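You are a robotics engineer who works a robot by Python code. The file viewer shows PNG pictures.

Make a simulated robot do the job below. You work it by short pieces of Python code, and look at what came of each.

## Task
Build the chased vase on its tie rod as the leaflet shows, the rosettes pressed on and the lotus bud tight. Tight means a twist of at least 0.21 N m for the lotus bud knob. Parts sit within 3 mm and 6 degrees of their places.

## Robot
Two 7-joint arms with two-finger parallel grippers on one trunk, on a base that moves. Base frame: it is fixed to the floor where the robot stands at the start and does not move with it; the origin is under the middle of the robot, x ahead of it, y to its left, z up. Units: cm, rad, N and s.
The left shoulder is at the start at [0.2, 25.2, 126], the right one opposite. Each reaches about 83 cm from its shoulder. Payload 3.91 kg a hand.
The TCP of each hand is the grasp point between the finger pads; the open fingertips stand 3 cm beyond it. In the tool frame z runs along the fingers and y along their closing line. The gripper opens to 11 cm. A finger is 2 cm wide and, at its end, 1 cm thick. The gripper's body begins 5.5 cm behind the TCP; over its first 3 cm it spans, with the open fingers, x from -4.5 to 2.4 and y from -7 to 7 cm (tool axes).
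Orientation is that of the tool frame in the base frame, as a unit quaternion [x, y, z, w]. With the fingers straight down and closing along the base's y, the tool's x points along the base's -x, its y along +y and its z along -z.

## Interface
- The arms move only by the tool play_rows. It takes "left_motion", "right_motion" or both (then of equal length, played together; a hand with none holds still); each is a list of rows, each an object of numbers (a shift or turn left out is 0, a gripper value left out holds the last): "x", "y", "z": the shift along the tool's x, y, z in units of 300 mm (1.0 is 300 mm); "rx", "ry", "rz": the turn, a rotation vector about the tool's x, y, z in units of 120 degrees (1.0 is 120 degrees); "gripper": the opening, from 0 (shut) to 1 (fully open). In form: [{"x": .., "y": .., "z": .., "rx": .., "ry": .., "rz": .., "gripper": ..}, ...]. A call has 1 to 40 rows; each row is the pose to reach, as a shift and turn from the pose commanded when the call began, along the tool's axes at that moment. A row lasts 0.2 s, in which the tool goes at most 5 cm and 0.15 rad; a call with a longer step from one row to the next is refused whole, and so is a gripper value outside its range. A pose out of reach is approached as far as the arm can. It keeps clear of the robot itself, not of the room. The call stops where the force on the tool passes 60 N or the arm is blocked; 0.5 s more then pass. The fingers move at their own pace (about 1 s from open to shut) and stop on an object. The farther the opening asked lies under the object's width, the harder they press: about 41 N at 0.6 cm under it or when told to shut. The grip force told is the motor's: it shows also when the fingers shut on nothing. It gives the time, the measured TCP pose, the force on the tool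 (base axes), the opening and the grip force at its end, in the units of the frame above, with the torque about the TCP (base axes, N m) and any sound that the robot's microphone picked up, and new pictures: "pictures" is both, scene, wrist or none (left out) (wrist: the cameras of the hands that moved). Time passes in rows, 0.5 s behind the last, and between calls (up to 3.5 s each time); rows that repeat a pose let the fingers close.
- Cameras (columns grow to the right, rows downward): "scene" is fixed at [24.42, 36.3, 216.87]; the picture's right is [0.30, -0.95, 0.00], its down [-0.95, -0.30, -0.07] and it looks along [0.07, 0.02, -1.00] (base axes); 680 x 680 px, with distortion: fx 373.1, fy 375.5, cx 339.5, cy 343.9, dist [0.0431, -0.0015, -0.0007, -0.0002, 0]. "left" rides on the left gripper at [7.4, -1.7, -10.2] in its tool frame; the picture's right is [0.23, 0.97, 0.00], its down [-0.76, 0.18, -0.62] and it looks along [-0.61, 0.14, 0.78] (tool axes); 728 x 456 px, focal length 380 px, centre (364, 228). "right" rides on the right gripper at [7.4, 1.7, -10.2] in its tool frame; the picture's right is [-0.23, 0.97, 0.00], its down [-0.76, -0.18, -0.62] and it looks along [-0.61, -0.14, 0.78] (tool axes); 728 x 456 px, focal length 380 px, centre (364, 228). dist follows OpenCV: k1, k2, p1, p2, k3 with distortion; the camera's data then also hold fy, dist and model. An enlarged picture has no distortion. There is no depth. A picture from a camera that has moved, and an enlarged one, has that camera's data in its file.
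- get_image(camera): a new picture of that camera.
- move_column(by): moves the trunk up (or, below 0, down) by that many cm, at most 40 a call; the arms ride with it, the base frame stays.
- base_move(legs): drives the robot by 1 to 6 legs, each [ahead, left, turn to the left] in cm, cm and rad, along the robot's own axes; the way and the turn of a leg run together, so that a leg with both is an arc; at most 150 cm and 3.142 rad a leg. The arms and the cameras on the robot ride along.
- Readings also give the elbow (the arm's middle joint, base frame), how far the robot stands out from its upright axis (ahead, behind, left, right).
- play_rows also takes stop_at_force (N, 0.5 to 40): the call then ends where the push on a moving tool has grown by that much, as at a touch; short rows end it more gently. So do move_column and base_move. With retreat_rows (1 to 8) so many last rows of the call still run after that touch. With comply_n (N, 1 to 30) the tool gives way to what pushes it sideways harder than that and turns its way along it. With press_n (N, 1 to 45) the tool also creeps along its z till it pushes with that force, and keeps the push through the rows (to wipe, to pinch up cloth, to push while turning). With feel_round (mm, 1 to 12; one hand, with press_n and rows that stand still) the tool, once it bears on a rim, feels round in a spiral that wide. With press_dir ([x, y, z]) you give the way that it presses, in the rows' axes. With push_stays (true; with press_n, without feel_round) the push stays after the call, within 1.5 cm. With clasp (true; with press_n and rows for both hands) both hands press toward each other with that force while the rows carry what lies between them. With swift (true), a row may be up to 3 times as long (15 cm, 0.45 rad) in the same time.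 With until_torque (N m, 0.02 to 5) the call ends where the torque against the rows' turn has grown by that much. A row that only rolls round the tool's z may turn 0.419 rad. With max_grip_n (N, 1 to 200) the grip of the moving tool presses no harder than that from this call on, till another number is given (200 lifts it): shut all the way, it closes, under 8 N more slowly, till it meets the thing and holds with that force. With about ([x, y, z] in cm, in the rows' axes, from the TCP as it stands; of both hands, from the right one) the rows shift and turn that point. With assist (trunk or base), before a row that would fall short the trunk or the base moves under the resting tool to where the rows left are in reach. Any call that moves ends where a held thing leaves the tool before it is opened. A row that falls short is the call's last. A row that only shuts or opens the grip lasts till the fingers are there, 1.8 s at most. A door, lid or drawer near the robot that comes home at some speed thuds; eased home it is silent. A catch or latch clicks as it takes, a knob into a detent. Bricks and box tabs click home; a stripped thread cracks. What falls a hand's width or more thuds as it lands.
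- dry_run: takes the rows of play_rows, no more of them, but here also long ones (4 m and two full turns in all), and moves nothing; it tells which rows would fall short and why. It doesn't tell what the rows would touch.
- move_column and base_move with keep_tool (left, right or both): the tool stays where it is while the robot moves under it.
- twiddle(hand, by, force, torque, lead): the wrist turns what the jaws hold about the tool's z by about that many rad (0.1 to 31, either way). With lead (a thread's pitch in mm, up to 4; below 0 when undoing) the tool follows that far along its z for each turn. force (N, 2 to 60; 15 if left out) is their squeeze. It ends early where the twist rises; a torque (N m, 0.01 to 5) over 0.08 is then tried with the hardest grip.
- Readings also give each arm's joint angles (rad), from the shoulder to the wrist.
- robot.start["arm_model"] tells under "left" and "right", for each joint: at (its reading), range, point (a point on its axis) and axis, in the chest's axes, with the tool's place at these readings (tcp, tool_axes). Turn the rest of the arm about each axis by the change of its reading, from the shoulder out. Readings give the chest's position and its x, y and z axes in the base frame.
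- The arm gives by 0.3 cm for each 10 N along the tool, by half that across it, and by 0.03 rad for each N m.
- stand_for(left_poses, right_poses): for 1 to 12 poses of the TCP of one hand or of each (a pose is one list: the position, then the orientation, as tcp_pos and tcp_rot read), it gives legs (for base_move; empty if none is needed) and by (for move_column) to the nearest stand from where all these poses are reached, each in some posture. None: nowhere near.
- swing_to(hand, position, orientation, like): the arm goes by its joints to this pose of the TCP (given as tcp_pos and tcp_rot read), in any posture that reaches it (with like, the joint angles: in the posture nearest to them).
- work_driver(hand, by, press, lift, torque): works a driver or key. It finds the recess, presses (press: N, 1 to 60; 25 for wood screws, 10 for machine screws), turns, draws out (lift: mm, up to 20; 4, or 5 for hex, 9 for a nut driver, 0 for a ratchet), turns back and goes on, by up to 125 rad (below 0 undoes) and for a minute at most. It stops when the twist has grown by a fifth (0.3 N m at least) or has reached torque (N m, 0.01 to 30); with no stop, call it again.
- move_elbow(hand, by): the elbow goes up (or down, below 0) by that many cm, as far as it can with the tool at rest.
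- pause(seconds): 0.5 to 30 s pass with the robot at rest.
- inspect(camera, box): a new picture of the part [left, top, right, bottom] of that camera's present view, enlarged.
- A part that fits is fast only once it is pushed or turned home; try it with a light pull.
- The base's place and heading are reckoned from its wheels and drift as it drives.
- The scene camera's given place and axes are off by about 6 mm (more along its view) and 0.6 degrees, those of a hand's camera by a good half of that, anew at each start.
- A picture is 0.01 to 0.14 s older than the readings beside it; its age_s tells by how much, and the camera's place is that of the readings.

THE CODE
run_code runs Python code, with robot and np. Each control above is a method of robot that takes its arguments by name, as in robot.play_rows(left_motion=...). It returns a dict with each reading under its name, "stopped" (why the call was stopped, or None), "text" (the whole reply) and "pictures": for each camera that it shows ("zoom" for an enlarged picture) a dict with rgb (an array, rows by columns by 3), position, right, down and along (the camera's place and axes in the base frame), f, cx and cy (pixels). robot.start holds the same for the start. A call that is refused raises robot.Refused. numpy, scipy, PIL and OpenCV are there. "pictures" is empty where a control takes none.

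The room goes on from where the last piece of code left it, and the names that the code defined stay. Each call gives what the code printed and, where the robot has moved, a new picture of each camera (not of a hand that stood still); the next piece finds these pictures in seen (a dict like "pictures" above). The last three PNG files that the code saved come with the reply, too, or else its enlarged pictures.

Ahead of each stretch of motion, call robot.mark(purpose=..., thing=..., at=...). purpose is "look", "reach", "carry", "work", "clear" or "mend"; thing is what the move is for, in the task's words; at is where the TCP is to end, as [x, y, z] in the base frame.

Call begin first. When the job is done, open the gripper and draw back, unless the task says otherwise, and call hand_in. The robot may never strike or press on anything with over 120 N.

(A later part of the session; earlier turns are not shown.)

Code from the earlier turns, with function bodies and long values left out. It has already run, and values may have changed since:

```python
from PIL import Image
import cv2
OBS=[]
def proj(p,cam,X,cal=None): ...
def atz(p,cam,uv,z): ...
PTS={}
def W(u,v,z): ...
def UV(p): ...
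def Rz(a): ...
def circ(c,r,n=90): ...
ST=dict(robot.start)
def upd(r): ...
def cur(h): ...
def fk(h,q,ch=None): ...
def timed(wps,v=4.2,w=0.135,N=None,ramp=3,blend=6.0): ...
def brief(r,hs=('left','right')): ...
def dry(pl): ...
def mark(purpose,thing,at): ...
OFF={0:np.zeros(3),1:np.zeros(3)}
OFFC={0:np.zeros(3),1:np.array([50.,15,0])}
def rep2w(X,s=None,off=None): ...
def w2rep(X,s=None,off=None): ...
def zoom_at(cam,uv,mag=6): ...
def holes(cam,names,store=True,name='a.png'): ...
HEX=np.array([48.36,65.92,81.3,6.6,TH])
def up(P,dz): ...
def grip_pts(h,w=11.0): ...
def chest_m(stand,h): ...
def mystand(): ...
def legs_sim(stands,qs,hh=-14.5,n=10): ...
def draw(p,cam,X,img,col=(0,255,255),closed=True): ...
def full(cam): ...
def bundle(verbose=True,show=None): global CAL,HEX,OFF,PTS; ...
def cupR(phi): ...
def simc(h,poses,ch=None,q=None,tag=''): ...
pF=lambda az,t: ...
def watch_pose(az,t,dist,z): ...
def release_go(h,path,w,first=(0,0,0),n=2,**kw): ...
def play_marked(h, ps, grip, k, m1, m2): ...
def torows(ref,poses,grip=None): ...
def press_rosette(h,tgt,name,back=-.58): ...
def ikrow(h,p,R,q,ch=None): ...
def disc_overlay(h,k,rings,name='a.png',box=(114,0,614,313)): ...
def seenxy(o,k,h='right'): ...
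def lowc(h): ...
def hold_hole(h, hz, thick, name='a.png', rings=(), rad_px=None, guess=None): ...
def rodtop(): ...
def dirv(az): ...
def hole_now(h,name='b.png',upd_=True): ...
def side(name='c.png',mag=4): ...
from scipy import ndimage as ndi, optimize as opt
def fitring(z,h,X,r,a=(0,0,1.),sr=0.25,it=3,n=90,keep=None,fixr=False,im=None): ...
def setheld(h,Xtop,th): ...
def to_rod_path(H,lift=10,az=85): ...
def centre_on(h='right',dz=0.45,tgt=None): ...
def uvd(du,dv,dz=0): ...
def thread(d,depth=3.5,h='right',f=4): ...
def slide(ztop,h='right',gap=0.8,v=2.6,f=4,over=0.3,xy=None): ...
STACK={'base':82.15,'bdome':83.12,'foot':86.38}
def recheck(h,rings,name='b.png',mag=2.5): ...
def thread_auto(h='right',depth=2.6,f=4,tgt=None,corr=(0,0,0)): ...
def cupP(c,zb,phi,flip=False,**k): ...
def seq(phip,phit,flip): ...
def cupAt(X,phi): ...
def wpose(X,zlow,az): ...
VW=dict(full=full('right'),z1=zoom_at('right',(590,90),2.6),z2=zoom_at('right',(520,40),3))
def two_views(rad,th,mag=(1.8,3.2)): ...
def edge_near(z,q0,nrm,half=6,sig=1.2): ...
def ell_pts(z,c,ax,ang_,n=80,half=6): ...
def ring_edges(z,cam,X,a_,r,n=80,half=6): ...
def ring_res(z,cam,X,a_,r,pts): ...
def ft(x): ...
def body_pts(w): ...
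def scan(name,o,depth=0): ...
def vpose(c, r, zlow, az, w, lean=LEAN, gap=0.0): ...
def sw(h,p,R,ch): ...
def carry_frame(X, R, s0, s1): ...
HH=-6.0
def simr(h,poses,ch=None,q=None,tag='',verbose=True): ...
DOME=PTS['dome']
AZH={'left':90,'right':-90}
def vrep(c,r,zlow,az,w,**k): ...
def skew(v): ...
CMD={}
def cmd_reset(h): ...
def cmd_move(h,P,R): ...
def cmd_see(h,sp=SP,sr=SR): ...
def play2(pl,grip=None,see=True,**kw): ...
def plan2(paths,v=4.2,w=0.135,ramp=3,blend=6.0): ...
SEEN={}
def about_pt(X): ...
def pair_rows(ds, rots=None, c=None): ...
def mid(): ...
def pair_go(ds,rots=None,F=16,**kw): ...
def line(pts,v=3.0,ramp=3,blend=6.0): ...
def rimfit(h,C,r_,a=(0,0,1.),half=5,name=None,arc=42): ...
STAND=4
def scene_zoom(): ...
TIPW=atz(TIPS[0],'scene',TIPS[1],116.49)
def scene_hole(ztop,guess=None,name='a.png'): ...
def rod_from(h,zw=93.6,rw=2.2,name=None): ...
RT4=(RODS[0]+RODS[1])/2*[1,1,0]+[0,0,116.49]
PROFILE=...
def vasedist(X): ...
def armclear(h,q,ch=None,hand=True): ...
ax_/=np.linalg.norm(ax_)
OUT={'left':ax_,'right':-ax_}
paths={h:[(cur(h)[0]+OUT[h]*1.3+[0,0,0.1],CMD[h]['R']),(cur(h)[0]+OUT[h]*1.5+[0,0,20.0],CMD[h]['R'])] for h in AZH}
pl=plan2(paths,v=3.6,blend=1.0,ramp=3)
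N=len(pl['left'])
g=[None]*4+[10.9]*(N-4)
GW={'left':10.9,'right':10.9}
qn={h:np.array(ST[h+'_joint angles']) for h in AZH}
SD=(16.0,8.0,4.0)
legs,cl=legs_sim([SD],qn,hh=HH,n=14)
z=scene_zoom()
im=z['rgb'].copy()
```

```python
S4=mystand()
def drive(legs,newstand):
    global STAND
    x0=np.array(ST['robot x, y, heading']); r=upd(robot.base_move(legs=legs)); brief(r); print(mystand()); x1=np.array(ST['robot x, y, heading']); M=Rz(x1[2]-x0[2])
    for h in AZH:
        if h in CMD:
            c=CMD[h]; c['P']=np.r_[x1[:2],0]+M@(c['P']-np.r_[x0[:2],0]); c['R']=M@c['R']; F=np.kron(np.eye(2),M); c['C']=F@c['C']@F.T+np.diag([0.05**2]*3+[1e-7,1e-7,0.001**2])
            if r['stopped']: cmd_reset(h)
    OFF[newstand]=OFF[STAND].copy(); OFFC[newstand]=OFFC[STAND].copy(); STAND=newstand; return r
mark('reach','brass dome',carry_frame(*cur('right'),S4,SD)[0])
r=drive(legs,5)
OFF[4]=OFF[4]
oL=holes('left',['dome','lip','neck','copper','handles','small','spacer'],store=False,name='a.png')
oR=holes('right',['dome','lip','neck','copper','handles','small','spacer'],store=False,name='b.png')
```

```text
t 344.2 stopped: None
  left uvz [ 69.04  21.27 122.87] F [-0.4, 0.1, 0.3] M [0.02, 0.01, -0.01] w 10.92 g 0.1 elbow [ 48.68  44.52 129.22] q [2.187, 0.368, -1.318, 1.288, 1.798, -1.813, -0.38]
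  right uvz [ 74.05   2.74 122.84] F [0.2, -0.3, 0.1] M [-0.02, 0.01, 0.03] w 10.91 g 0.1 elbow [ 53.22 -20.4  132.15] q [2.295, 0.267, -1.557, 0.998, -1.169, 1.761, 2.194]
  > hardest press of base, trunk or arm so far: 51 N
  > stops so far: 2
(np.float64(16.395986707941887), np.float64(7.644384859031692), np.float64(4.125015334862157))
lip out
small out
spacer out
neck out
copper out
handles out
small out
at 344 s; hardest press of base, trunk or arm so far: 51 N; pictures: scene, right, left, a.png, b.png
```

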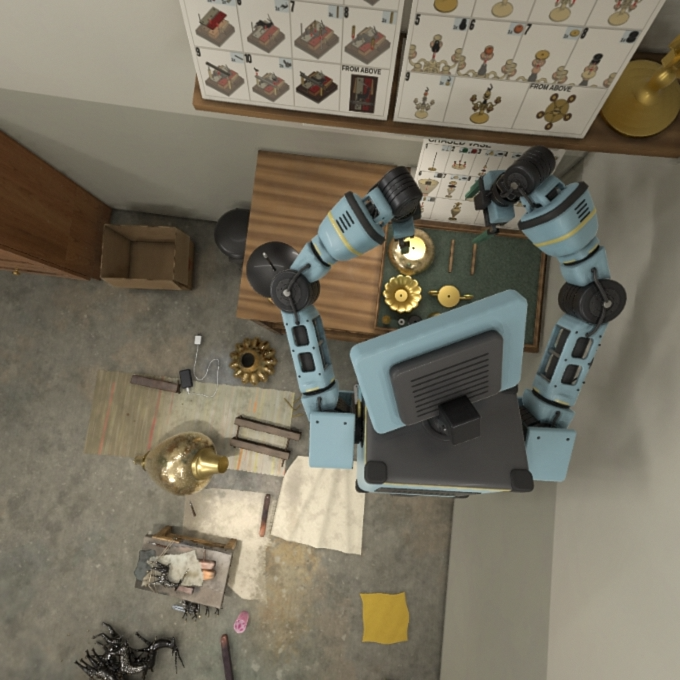

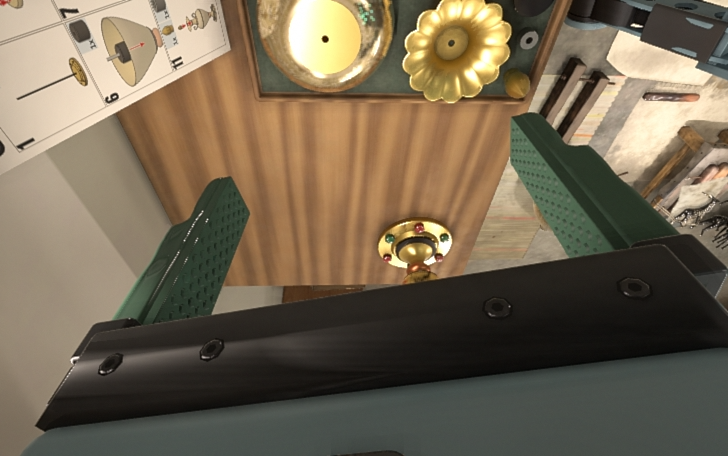

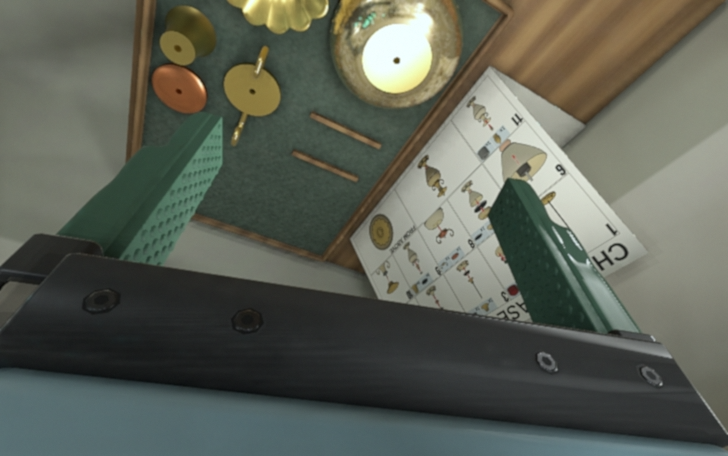

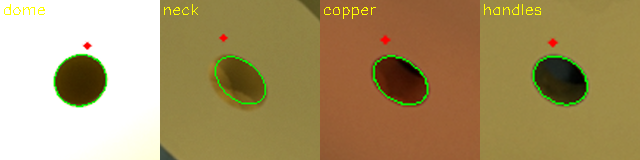

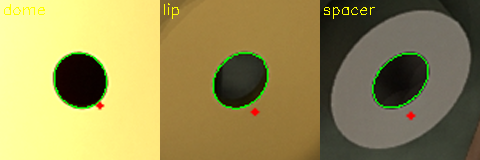

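```python
for cam,oo in(('left',oL),('right',oR)):
    for n,(z,c) in oo.items():
        if not(cam=='left' and n=='neck'): OBS.append((cam,z,n,c,1.5))
bundle(show=['dome'])
DOME=PTS['dome']; Dr=w2rep(DOME)
f=full('right'); z=zoom_at('right',(330,60),3.6); im=np.clip(z['rgb'].astype(float)**0.8*3.5,0,255).astype(np.uint8)
for zz_,rr_,col in((80.8,8.52,(0,255,255)),):draw(z,'right',circ(Dr*[1,1,0]+[0,0,zz_],rr_),im,col)
for vv,zz_,col in((20.8,80.8,(255,0,0)),(20.8,82.3,(255,255,0))):
    pts=[proj(z,'right',w2rep(W(u_,vv,zz_))) for u_ in(66,86)]; cv2.line(im,tuple(int(k) for k in pts[0]),tuple(int(k) for k in pts[1]),col,1)
Image.fromarray(im).save('a.png')
f=full('left'); z=zoom_at('left',(430,45),4); im=np.clip(z['rgb'].astype(float)**0.8*3.5,0,255).astype(np.uint8)
draw(z,'left',circ(Dr*[1,1,0]+[0,0,80.8],8.52),im)
for vv,zz_,col in((20.8,80.8,(255,0,0)),(20.8,82.3,(255,255,0))):
    pts=[proj(z,'left',w2rep(W(u_,vv,zz_))) for u_ in(66,86)]; cv2.line(im,tuple(int(k) for k in pts[0]),tuple(int(k) for k in pts[1]),col,1)
Image.fromarray(im).save('b.png')
```

```text
scene [-0.02 -0.15  1.66] [-0.1  -0.55  0.24] sd [0.22 0.23 0.11] [0.09 0.09 0.1 ]
left [-0.17 -0.08  0.27] [-0.16  0.2   0.15] sd [0.03 0.03 0.04] [0.09 0.08 0.07]
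right [-0.25  0.04 -0.13] [-0.07  0.15  0.04] sd [0.03 0.03 0.04] [0.09 0.07 0.06]
off {0: ([0.0, 0.0], 0.0), 1: ([-0.24, -0.15], -0.0), 2: ([-0.08, -0.56], -0.29), 3: ([-0.12, -0.19], -0.08), 4: ([-0.0, -0.0], 0.0), 5: ([-0.18, -0.51], -0.39)} hex [59.74 55.92 81.82] 6.578 10.67
dome [76.73 11.54 85.37] [0.11 0.11 0.06]
rms 0.25 pose rms 0.04 []
at 344 s; hardest press of base, trunk or arm so far: 51 N; pictures: a.png, b.png
```

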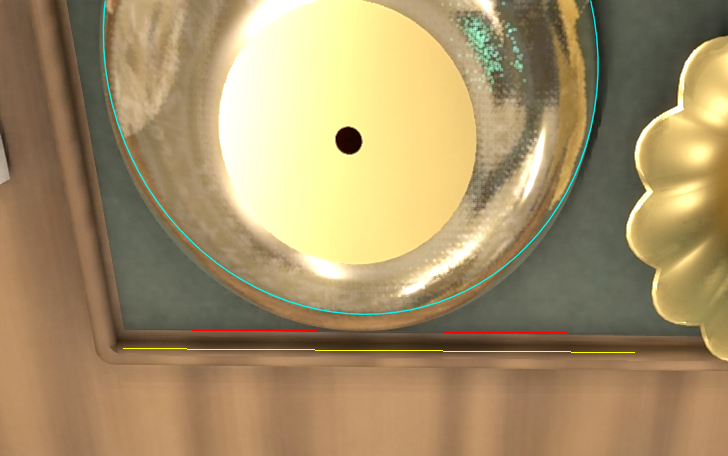

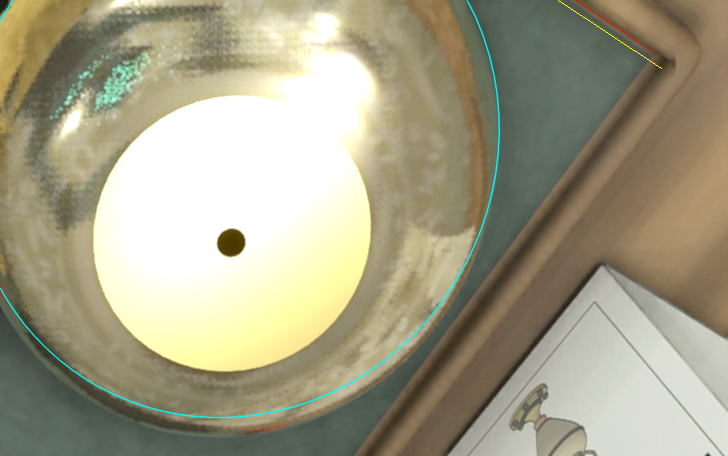

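```python
ims=[]; data=[]
for h in AZH:
    f=full(h); z=zoom_at(h,proj(f,h,Dr-[0,0,2.5]),2.6); pts=ring_edges(z,h,Dr*[1,1,0]+[0,0,81.85],np.array([0,0,1.]),8.5,n=120,half=7); data.append((h,z,pts))
def fd(x): return np.concatenate([ring_res(z,h,Dr*[1,1,0]+[x[2],x[3],x[0]],np.array([0,0,1.]),x[1],p) for h,z,p in data]+[x[2:]/0.05])
s=opt.least_squares(fd,[81.85,8.5,0,0],loss='cauchy',f_scale=0.7); print(s.x,np.median(abs(s.fun)))
for (h,z,p),nm in zip(data,('a.png','b.png')):
    im=np.clip(z['rgb'].astype(float)**0.8*3.5,0,255).astype(np.uint8); draw(z,h,circ(Dr*[1,1,0]+[s.x[2],s.x[3],s.x[0]],s.x[1]),im); Image.fromarray(im).save(nm)
z=VW['z3']; im=np.clip(z['rgb'].astype(float)**0.75*5.0,0,255).astype(np.uint8); Dc=w2rep(DOME,2)
for zz_,rr_,col in((81.85,8.5,(0,255,255)),(85.37,4.0,(255,0,0))): draw(z,'right',circ(Dc*[1,1,0]+[0,0,zz_],rr_),im,col)
Image.fromarray(im).save('c.png')
```

```text
[82.05  8.37 -0.12  0.02] 1.897843082958729
at 344 s; hardest press of base, trunk or arm so far: 51 N; pictures: a.png, b.png, c.png
```

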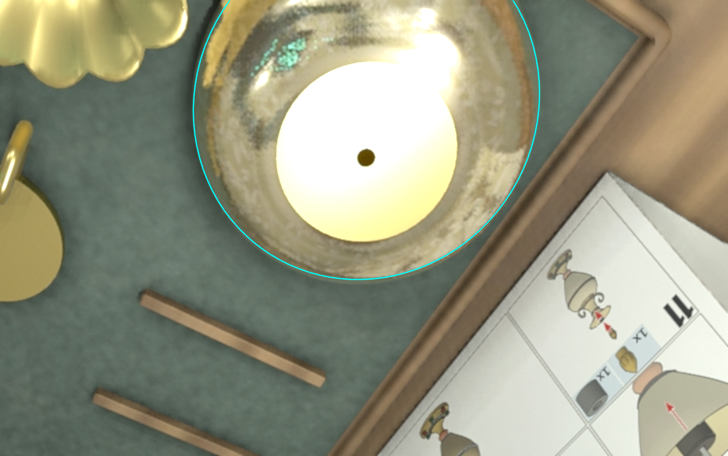

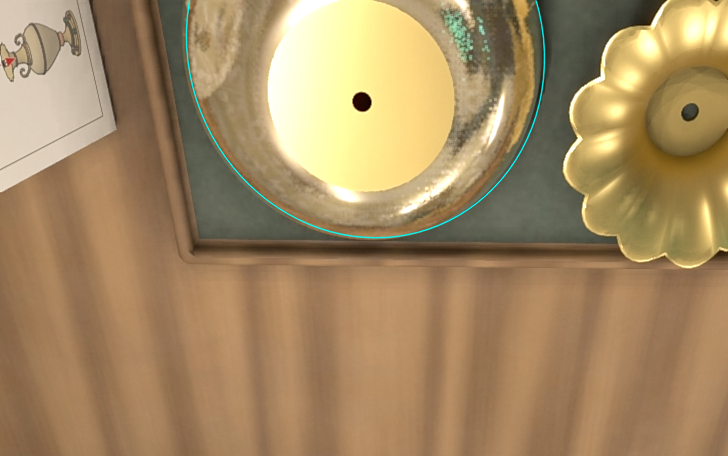

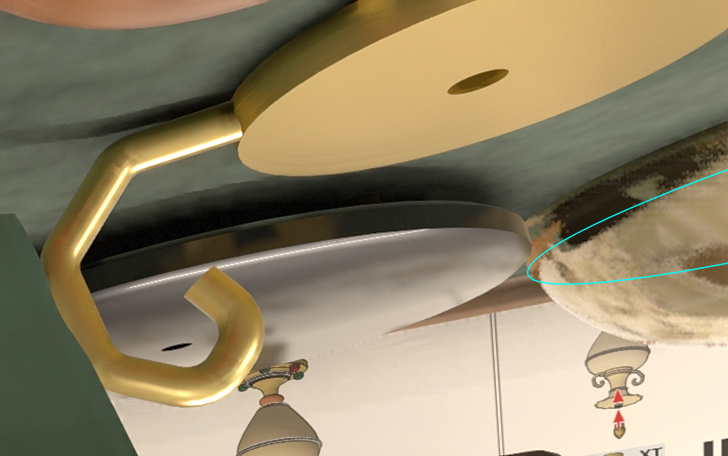

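```python
GD={h:vrep(DOME,8.5,81.05,AZH[h],10.9,gap=0.25 if h=='left' else 0.5) for h in AZH}
pl=plan2({h:[up(GD[h],15),up(GD[h],4)] for h in AZH},v=4.0)
for h in pl: simc(h,pl[h]+[GD[h]])
d=dry(pl); assert 'every row' in d['text']
mark('reach','brass dome',GD['right'][0])
r=play2(pl)
for h,nm in(('left','a.png'),('right','b.png')):
    f=full(h); im=np.clip(f['rgb'].astype(float)**0.8*3.5,0,255).astype(np.uint8)
    draw(f,h,circ(Dr*[1,1,0]+[0,0,80.8],8.52),im); draw(f,h,circ(Dr,4.0),im); draw(f,h,circ(Dr,0.445),im)
    if h=='left':
        pts=[proj(f,'left',w2rep(W(u_,20.8,82.3))) for u_ in(68,86)]; cv2.line(im,tuple(int(k) for k in pts[0]),tuple(int(k) for k in pts[1]),(255,255,0),1)
    Image.fromarray(im).save(nm)
```

```text
left err 0.01 clear 6.8 end 6.8 margin 0.21 q [ 1.61  0.15 -1.53  0.79  1.51 -1.26 -1.02] elbow [ 50.26  37.61 110.07] min v 37.6 min z 110.1
 right err 0.01 clear 41.8 end 41.8 margin 0.26 q [ 1.71  0.23 -1.79  0.95 -1.45  1.12  2.34] elbow [ 55.11 -19.15 112.71] min v -22.7 min z 112.7
every row is in reach
t 347.0 stopped: None
  left uvz [76.71 20.52 88.23] F [-0.3, 0.5, 0.3] M [0.01, 0.0, -0.01] w 10.92 g 0.0 elbow [ 50.3   39.26 111.85] q [1.663, 0.201, -1.508, 0.904, 1.51, -1.326, -0.953]
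  right uvz [76.96  4.32 88.24] F [-0.2, 0.3, 0.1] M [-0.03, -0.01, 0.0] w 10.91 g 0.0 elbow [ 55.28 -20.09 114.5 ] q [1.773, 0.251, -1.751, 1.03, -1.454, 1.18, 2.388]
  > left joints allow a turn about the tool's z of: [1.92, -3.84]
  > right joints allow a turn about the tool's z of: [0.524, -5.236]
  > hardest press of base, trunk or arm so far: 51 N
  > stops so far: 2
  miss left [-0.15  0.15  0.05] [ 0.13 -0.07  0.42]
  miss right [-0.03  0.76  0.06] [ 0.42 -0.21  0.32]
at 347 s; hardest press of base, trunk or arm so far: 51 N; pictures: scene, right, left, a.png, b.png
```

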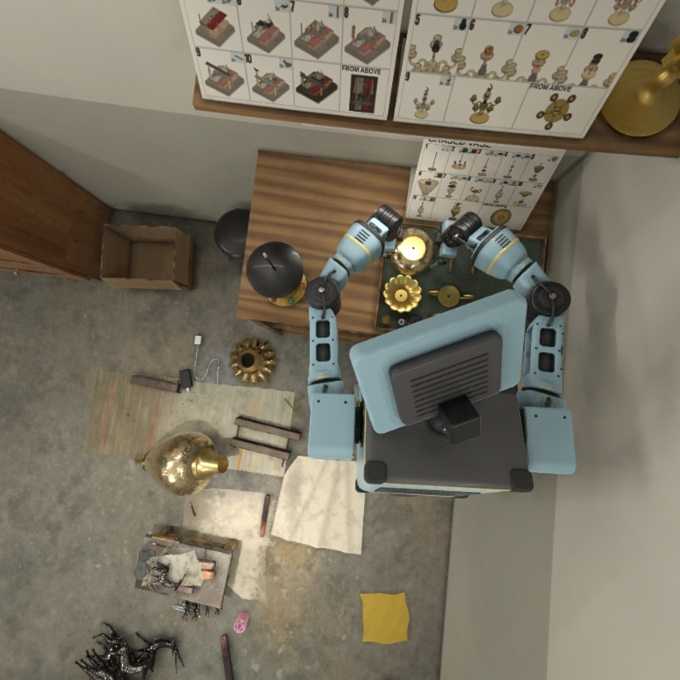

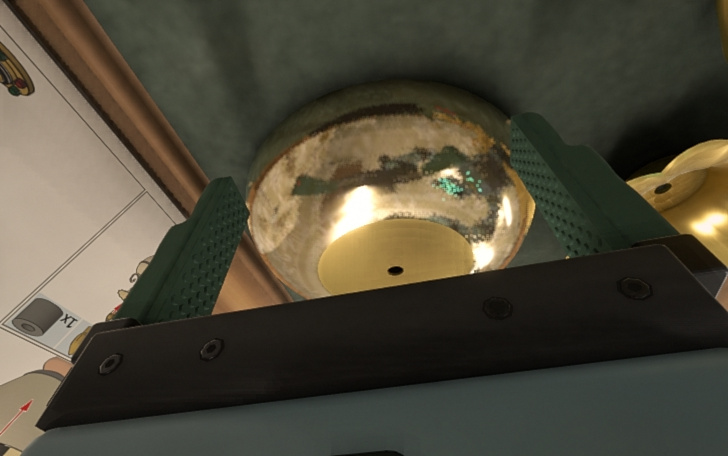

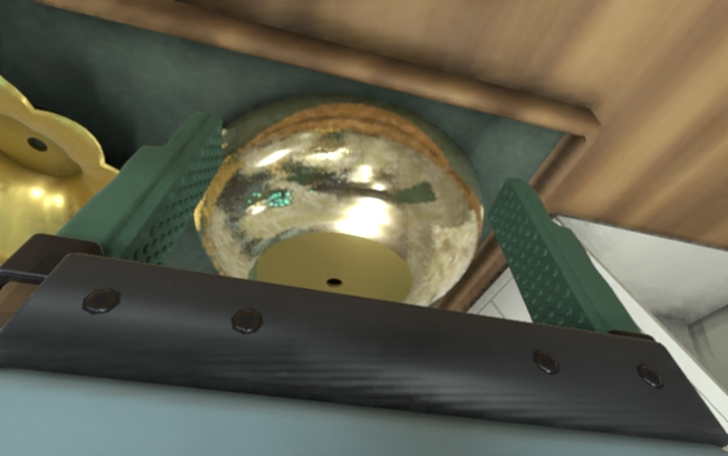

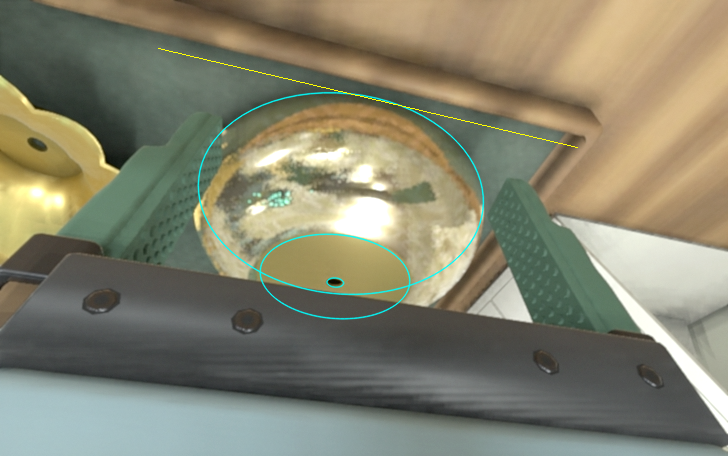

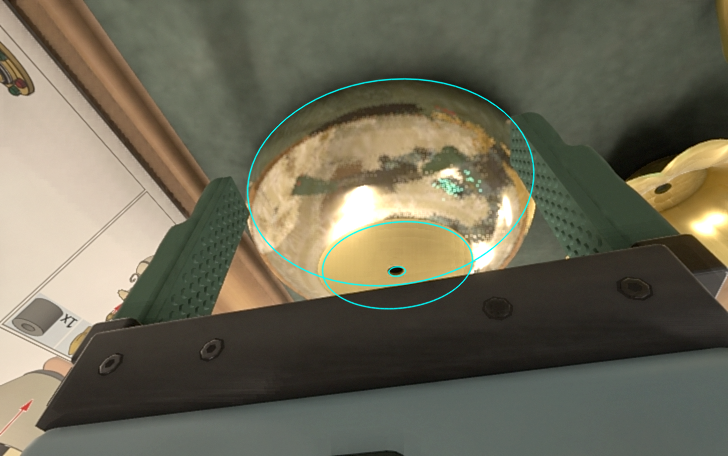

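```python
for h in AZH:
    cmd_reset(h); o=holes(h,['dome'],store=False,name='b.png'); z,c=o['dome']; SEEN[h]=atz(z,h,c,85.37); print(h,UV(SEEN[h]),UV(Dr))
Cd={h:(SEEN[h]+Dr)/2 for h in AZH}
G0={h:vrep(rep2w(Cd[h]),8.5,81.08,AZH[h],10.9,gap=0.3 if h=='left' else 0.45) for h in AZH}
G1={h:vrep(rep2w(Cd[h]),8.5,81.08,AZH[h],10.9,gap=0.03) for h in AZH}
pl=plan2({h:[up(G0[h],2.2),G0[h],G1[h]] for h in AZH},v=1.0,ramp=2,blend=0.4)
d=dry(pl); assert 'every row' in d['text']
r=play2(pl,stop_at_force=8)
print([lowc(h) for h in AZH])
```

```text
left [76.87 12.09 85.37] [76.92 12.09 85.37]
right [76.97 12.   85.37] [76.92 12.09 85.37]
every row is in reach
t 349.6 stopped: None
  left uvz [76.66 20.56 84.22] F [-0.5, 0.2, 0.3] M [0.0, -0.01, -0.01] w 10.92 g 0.1 elbow [ 50.07  37.94 109.68] q [1.6, 0.159, -1.508, 0.813, 1.482, -1.272, -1.011]
  right uvz [76.91  4.01 84.25] F [-0.6, 0.5, -0.9] M [-0.01, 0.04, -0.01] w 10.91 g 0.1 elbow [ 55.09 -18.88 112.21] q [1.705, 0.216, -1.765, 0.946, -1.471, 1.138, 2.353]
  > left joints allow a turn about the tool's z of: [1.92, -4.014]
  > right joints allow a turn about the tool's z of: [0.698, -5.236]
  > hardest press of base, trunk or arm so far: 51 N
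  > stops so far: 2
  miss left [-0.18  0.41  0.01] [ 0.29 -0.12  0.01]
  miss right [-0.09  0.02  0.04] [-0.2   0.21 -0.14]
[np.float64(81.09433856880983), np.float64(81.12360985737949)]
at 350 s; hardest press of base, trunk or arm so far: 51 N; pictures: scene, right, left, b.png
```

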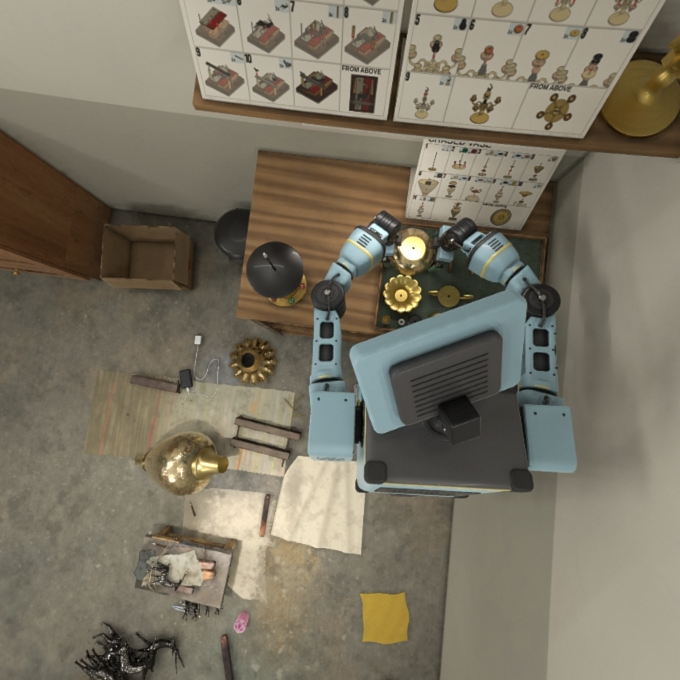

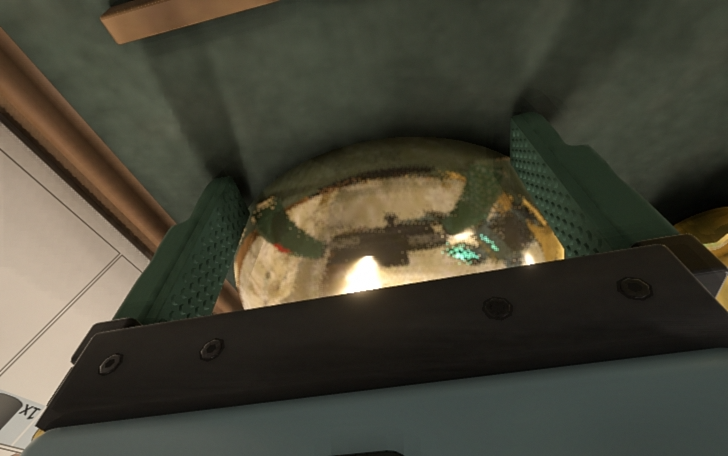

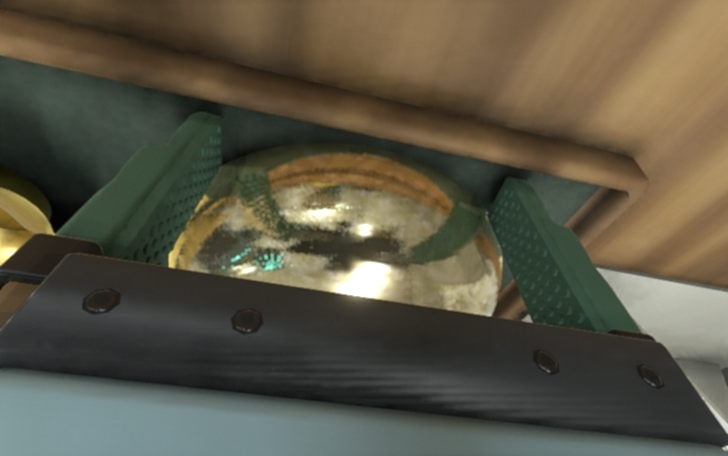

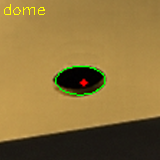

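```python
Cmid=(Cd['left']+Cd['right'])/2*[1,1,0]+[0,0,82.0]
mark('work','brass dome',cur('right')[0])
still=[dict(x=0.,y=0.,z=0.)]*5
r=upd(robot.play_rows(left_motion=still,right_motion=still,clasp=True,press_n=18,about=about_pt(Cmid))); brief(r)
print(np.linalg.norm(cur('left')[0]-cur('right')[0]))
PAIR=dict(off=np.array([0,0,82.0-mid()[2]]),top=85.37-mid()[2],dz=cur('left')[0][2]-cur('right')[0][2]); print(PAIR)
REF={h:full(h) for h in AZH}
ok=min(np.linalg.norm(ST['left_ft_force']),np.linalg.norm(ST['right_ft_force']))>13
if ok:
    mark('carry','brass dome',cur('right')[0]+[0,0,38])
    r=pair_go(line([[0,0,4]],v=1.5,ramp=2),F=18)
    ims=[]
    for h in AZH:
        a_=REF[h]['rgb'][110:300,160:570]; b_=full(h)['rgb'][110:300,160:570]; ims.append(np.hstack([a_,b_]))
    Image.fromarray(np.clip(np.vstack(ims).astype(float)**0.85*2.6,0,255).astype(np.uint8)).resize((1476,684),Image.BICUBIC).save('a.png')
```

```text
t 350.8 stopped: None
  left uvz [76.74 19.87 84.32] F [-4.7, 16.0, 4.4] M [0.39, 0.06, 0.05] w 11.01 g 4.5 elbow [ 50.23  37.05 109.69] q [1.606, 0.131, -1.511, 0.787, 1.466, -1.285, -0.993]
  right uvz [76.86  4.61 84.27] F [2.5, -17.9, 4.8] M [-0.4, 0.05, 0.23] w 10.98 g 4.1 elbow [ 54.95 -17.88 112.44] q [1.707, 0.185, -1.77, 0.909, -1.477, 1.157, 2.354]
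  > left joints allow a turn about the tool's z of: [1.92, -4.014]
  > right joints allow a turn about the tool's z of: [0.698, -5.236]
  > hardest press of base, trunk or arm so far: 51 N
  > stops so far: 2
15.263937892955406
{'off': array([ 0.  ,  0.  , -2.29]), 'top': np.float64(1.075000000000017), 'dz': np.float64(0.04999999999999716)}
t 352.2 stopped: None
  left uvz [76.79 18.   88.13] F [-0.5, 0.3, 1.2] M [0.02, -0.02, 0.0] w 10.92 g 0.1 elbow [ 50.96  37.35 111.37] q [1.653, 0.14, -1.48, 0.864, 1.477, -1.339, -0.939]
  right uvz [76.79  6.4  88.16] F [0.1, -0.2, 0.3] M [0.0, -0.01, -0.03] w 10.9 g 0.1 elbow [ 55.52 -17.67 114.46] q [1.766, 0.187, -1.745, 0.967, -1.456, 1.197, 2.403]
  > left joints allow a turn about the tool's z of: [1.92, -4.014]
  > right joints allow a turn about the tool's z of: [0.524, -5.411]
  > hardest press of base, trunk or arm so far: 51 N
  > stops so far: 2
  moved [[0.06, -1.87, 3.81], [-0.07, 1.79, 3.89]] apart 11.6 sumF [-0.4  0.1  1.5]
at 352 s; hardest press of base, trunk or arm so far: 51 N; pictures: scene, right, left, a.png
```

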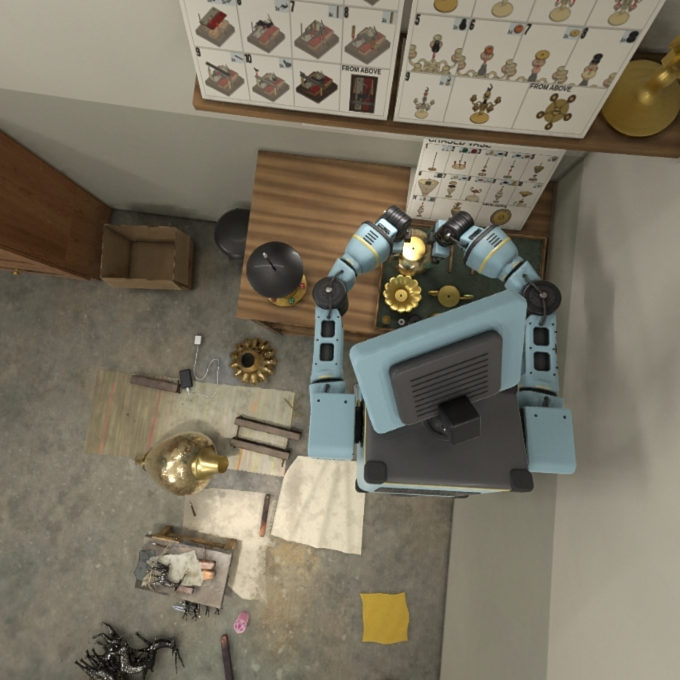

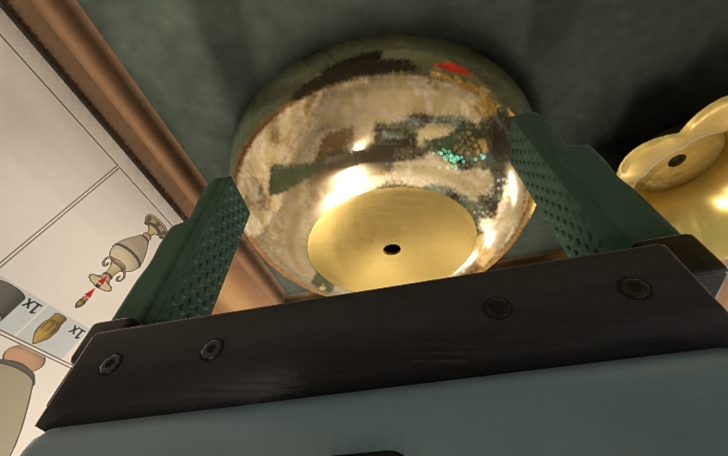

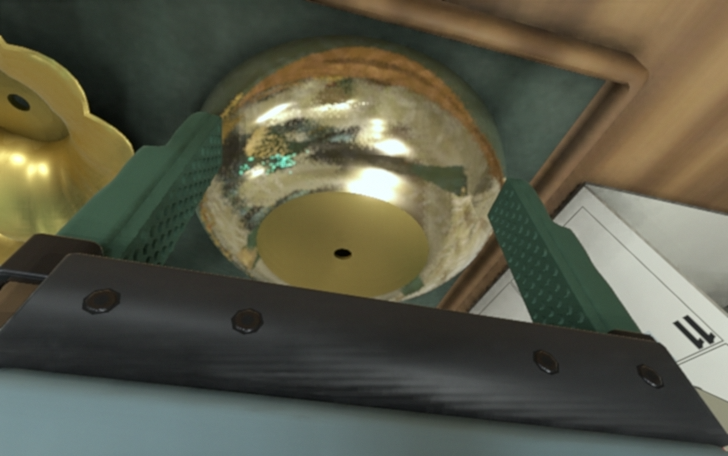

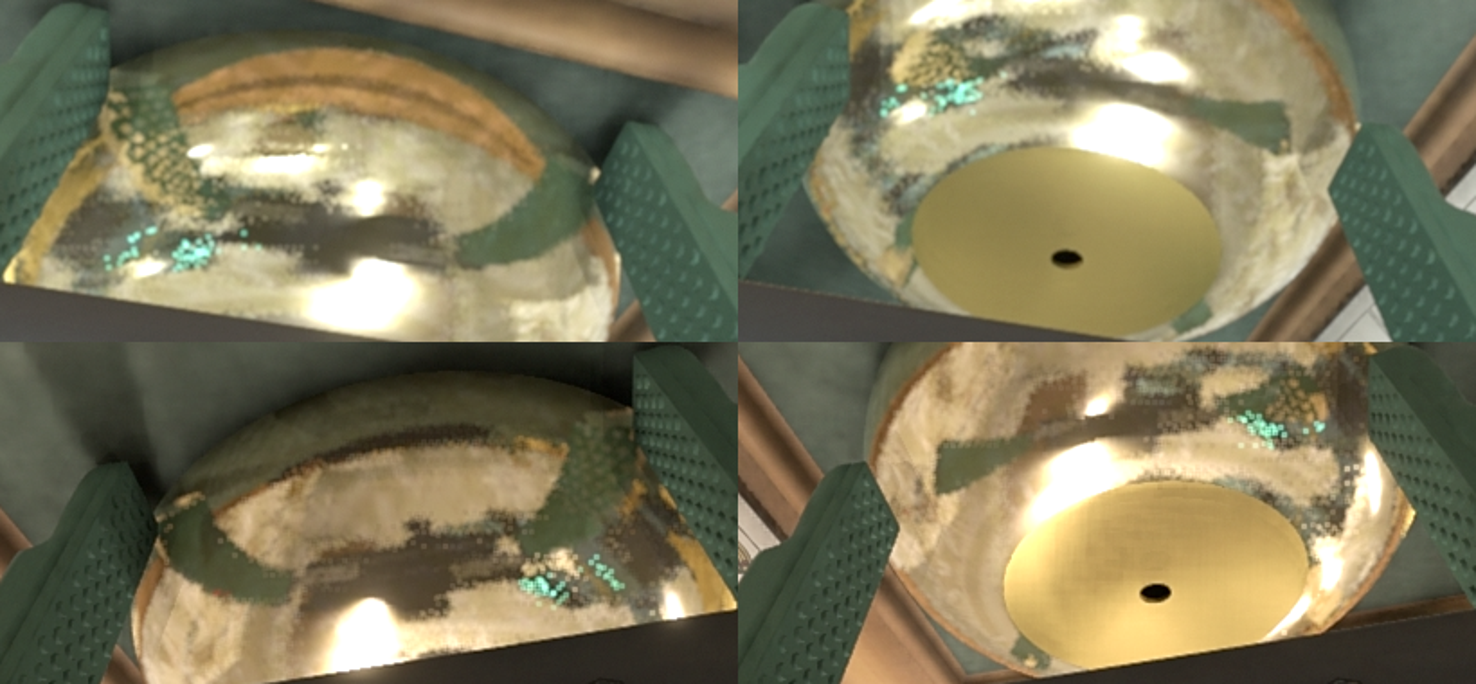

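```python
z=VW['z1']; Dc=w2rep(DOME,2)
im=np.clip(z['rgb'].astype(float)**0.7*6.0,0,255).astype(np.uint8)
K=4; x0,y0=440,290; crop_=Image.fromarray(im[y0:456,x0:728]).resize(((728-x0)*K,(456-y0)*K),Image.BICUBIC); a_=np.array(crop_)
for zz_,rr_,col in((80.8,8.52,(0,255,255)),(81.8,8.3,(255,0,0)),(82.8,7.7,(255,255,0))):
    for t in np.linspace(0,2*np.pi,200):
        p=(proj(z,'right',Dc*[1,1,0]+[rr_*np.cos(t),rr_*np.sin(t),zz_])-[x0,y0]+0.5)*K; cv2.circle(a_,(int(p[0]),int(p[1])),1,col,-1)
Image.fromarray(a_).save('a.png')
z=zoom_at('right',(270,150),5); Image.fromarray(np.clip(z['rgb'].astype(float)**0.7*6.0,0,255).astype(np.uint8)).save('b.png')
z=zoom_at('right',(540,150),6); Image.fromarray(np.clip(z['rgb'].astype(float)**0.7*6.0,0,255).astype(np.uint8)).save('c.png')
for h in AZH:
    P,R=cur(h); f=full(h); g=atz(f,h,(342,253) if h=='left' else (392,249),85.37); z=zoom_at(h,proj(f,h,g),4); X,r_,q=fitring(z,h,g,0.445,sr=0.12); print(h,UV(X),UV(Dr),r_,q)
```

```text
left [76.83 12.37 85.37] [76.92 12.09 85.37] 0.35020858015097756 0.6
right [76.73 12.03 85.37] [76.92 12.09 85.37] 0.44066679588645963 0.8888888888888888
at 352 s; hardest press of base, trunk or arm so far: 51 N; pictures: a.png, b.png, c.png
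```

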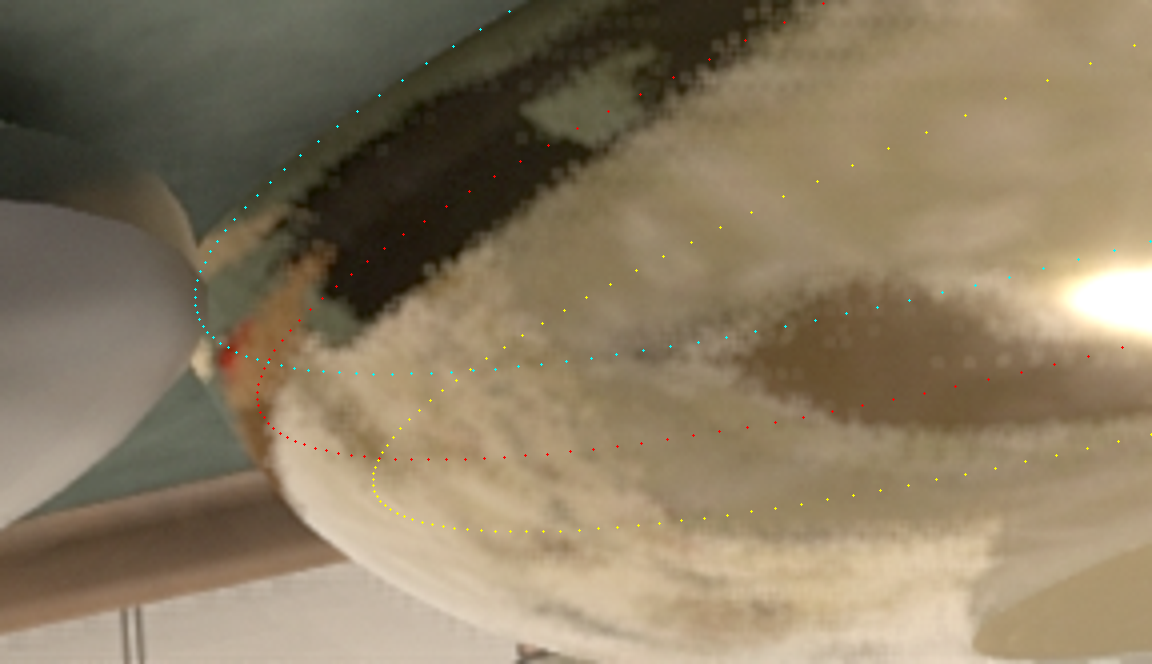

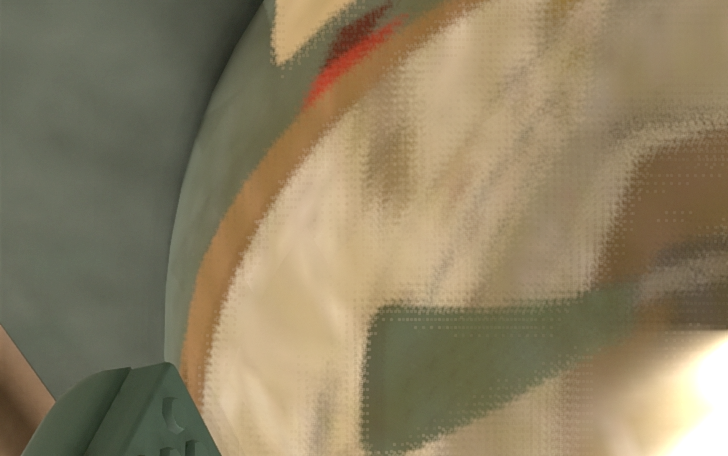

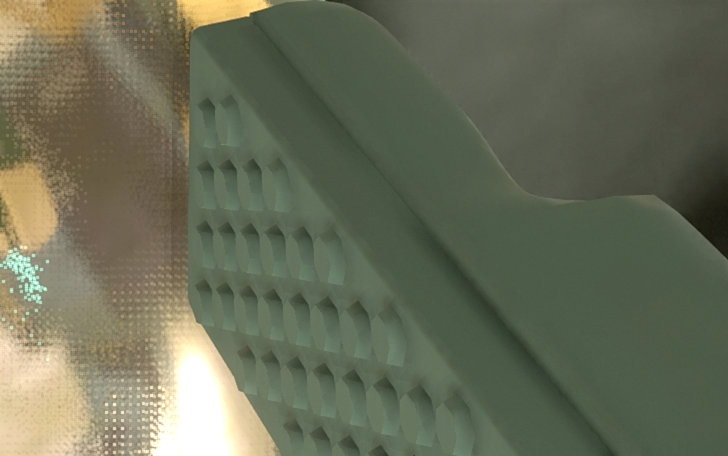

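```python
Dn=W(76.78,12.05,85.37)
for h in AZH: cmd_reset(h)
LE=3
G0={h:vrep(rep2w(Dn),8.52,80.85,AZH[h],10.9,gap=0.3 if h=='left' else 0.5,lean=LE) for h in AZH}
pl=plan2({h:[up(G0[h],4.2),up(G0[h],2.0),G0[h]] for h in AZH},v=1.2,ramp=2,blend=1.0)
d=dry(pl); 
for h in AZH: simc(h,pl[h])
G1={h:vrep(rep2w(Dn),8.52,80.85,AZH[h],10.9,gap=-0.9,lean=LE) for h in AZH}
d2=dry({h:pl[h]+[G1[h]] for h in AZH})
assert 'every row' in d['text'] and 'every row' in d2['text']
mark('mend','brass dome',G0['right'][0])
r=play2(pl,stop_at_force=5)
print([lowc(h) for h in AZH],[UV(G0[h][0]) for h in AZH])
```

```text
every row is in reach
 left err 0.01 clear 8.0 end 8.3 margin 0.49 q [ 1.62  0.09 -1.55  0.75  1.41 -1.32 -0.97] elbow [ 50.54  35.7  110.12] min v 35.7 min z 110.1
 right err 0.01 clear 39.3 end 39.3 margin 0.56 q [ 1.72  0.16 -1.82  0.9  -1.51  1.2   2.39] elbow [ 55.22 -16.8  112.81] min v -17.9 min z 112.8
every row is in reach
t 355.3 stopped: None
  left uvz [76.6  20.25 83.87] F [-0.2, -0.7, 0.2] M [0.04, -0.01, -0.03] w 10.92 g 0.0 elbow [ 50.39  35.83 110.28] q [1.607, 0.093, -1.525, 0.757, 1.4, -1.332, -0.974]
  right uvz [76.93  3.65 84.1 ] F [-0.8, 0.1, -0.6] M [0.02, -0.02, 0.0] w 10.9 g 0.1 elbow [ 54.83 -16.77 112.86] q [1.723, 0.155, -1.81, 0.892, -1.515, 1.206, 2.384]
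  > left joints allow a turn about the tool's z of: [1.92, -4.014]
  > right joints allow a turn about the tool's z of: [0.524, -5.236]
  > hardest press of base, trunk or arm so far: 51 N
  > stops so far: 2
  miss left [-0.12  0.2  -0.03] [-0.23  0.31 -0.04]
  miss right [ 0.1 -0.2  0.2] [-0.15 -0.03 -0.03]
[np.float64(80.81850645719825), np.float64(81.05403149804812)] [array([76.73, 20.05, 83.9 ]), array([76.84,  3.85, 83.9 ])]
at 355 s; hardest press of base, trunk or arm so far: 51 N; pictures: scene, right, left
```

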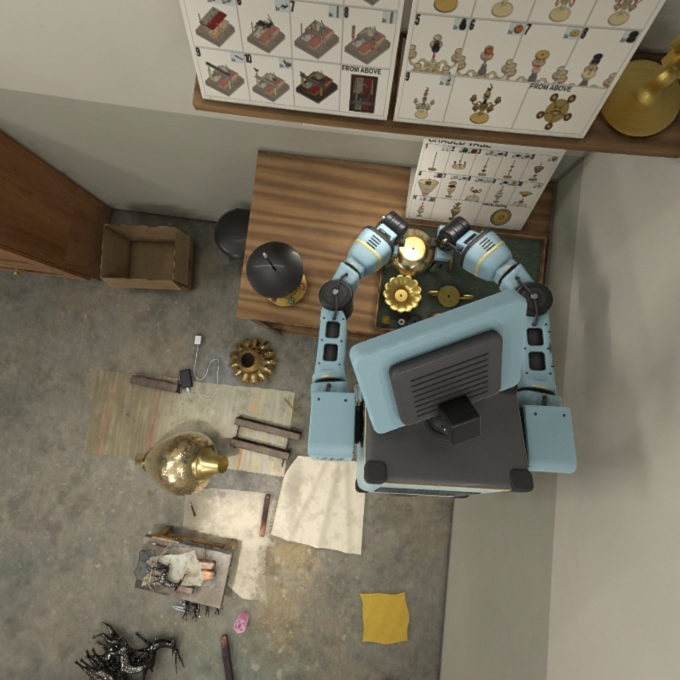

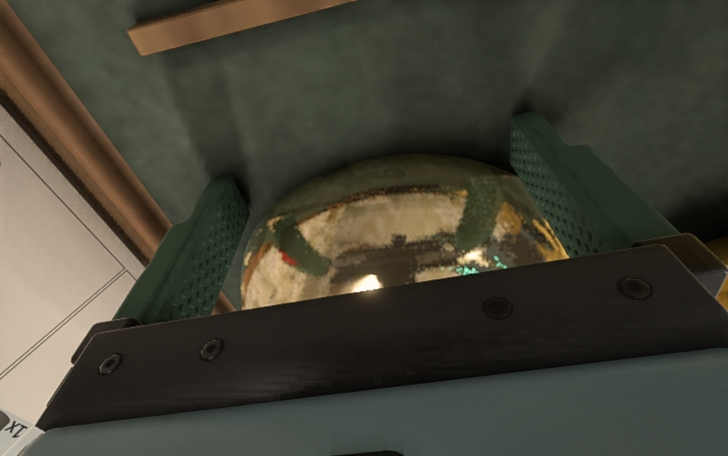

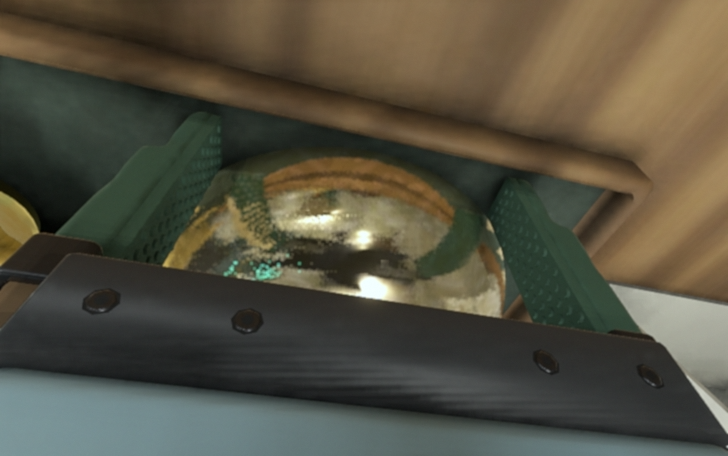

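```python
tg={'left':(CMD['left']['P']+uvd(0.12,-0.5,-0.08),CMD['left']['R']),'right':(CMD['right']['P']+uvd(-0.1,0.65,-0.3),CMD['right']['R'])}
pl=plan2({h:[tg[h]] for h in AZH},v=0.3,ramp=0)
r=play2(pl,stop_at_force=5); print([lowc(h) for h in AZH])
still=[dict(x=0.,y=0.,z=0.)]*6
r=upd(robot.play_rows(left_motion=still,right_motion=still,clasp=True,press_n=28,about=about_pt(mid()))); brief(r)
print(np.linalg.norm(cur('left')[0]-cur('right')[0]),[lowc(h) for h in AZH])
for h in AZH:
    P,R=cur(h); print(h,[UV(P+R@[-1,s*ST[h+'_gripper_width']/2,3]).round(2).tolist() for s in(-1,1)])
REF={h:full(h) for h in AZH}
```

```text
t 356.8 stopped: stopped in row 3 (right hand): the force on the tool changed by as much as was asked; the commanded pose now lies on the row's line, as far along as the tool got
  left uvz [76.68 19.74 83.91] F [-0.6, 0.4, -0.2] M [-0.02, 0.02, -0.04] w 10.92 g 0.1 elbow [ 50.46  35.22 109.92] q [1.607, 0.08, -1.525, 0.744, 1.396, -1.332, -0.97]
  right uvz [76.89  4.37 83.84] F [0.4, -0.2, 0.9] M [-0.01, 0.02, -0.04] w 10.9 g 0.1 elbow [ 55.28 -15.96 112.62] q [1.717, 0.136, -1.81, 0.874, -1.517, 1.206, 2.386]
  > left joints allow a turn about the tool's z of: [1.92, -4.014]
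  > right joints allow a turn about the tool's z of: [0.524, -5.236]
  > hardest press of base, trunk or arm so far: 51 N
  > stops so far: 2
  > stopped in row 3 (right hand): the force on the tool changed by as much as was asked; the commanded pose now lies on the row's line, as far along as the tool got
  miss left [-0.1   0.09  0.11] [-0.15  0.14  0.04]
  miss right [ 0.1  -0.02  0.14] [-0.02 -0.    0.13]
[np.float64(80.85854586129753), np.float64(80.79403800261245)]
t 358.2 stopped: None
  left uvz [76.92 19.55 84.04] F [-5.6, 27.1, 3.5] M [0.71, 0.32, -0.4] w 10.96 g 3.2 elbow [ 50.41  34.15 110.26] q [1.613, 0.038, -1.532, 0.688, 1.374, -1.353, -0.977]
  right uvz [77.01  4.63 83.82] F [1.4, -28.3, 6.2] M [-0.76, -0.04, 0.44] w 11.0 g 3.9 elbow [ 55.15 -14.52 112.71] q [1.716, 0.093, -1.817, 0.81, -1.522, 1.239, 2.368]
  > left joints allow a turn about the tool's z of: [1.92, -4.014]
  > right joints allow a turn about the tool's z of: [0.524, -5.236]
  > hardest press of base, trunk or arm so far: 51 N
  > stops so far: 2
14.922459582789962 [np.float64(81.02531333748301), np.float64(80.80967703524931)]
left [[71.43, 18.46, 81.09], [82.39, 18.56, 81.02]]
right [[82.47, 5.74, 80.8], [71.48, 5.59, 80.86]]
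at 358 s; hardest press of base, trunk or arm so far: 51 N; pictures: scene, right, left
```

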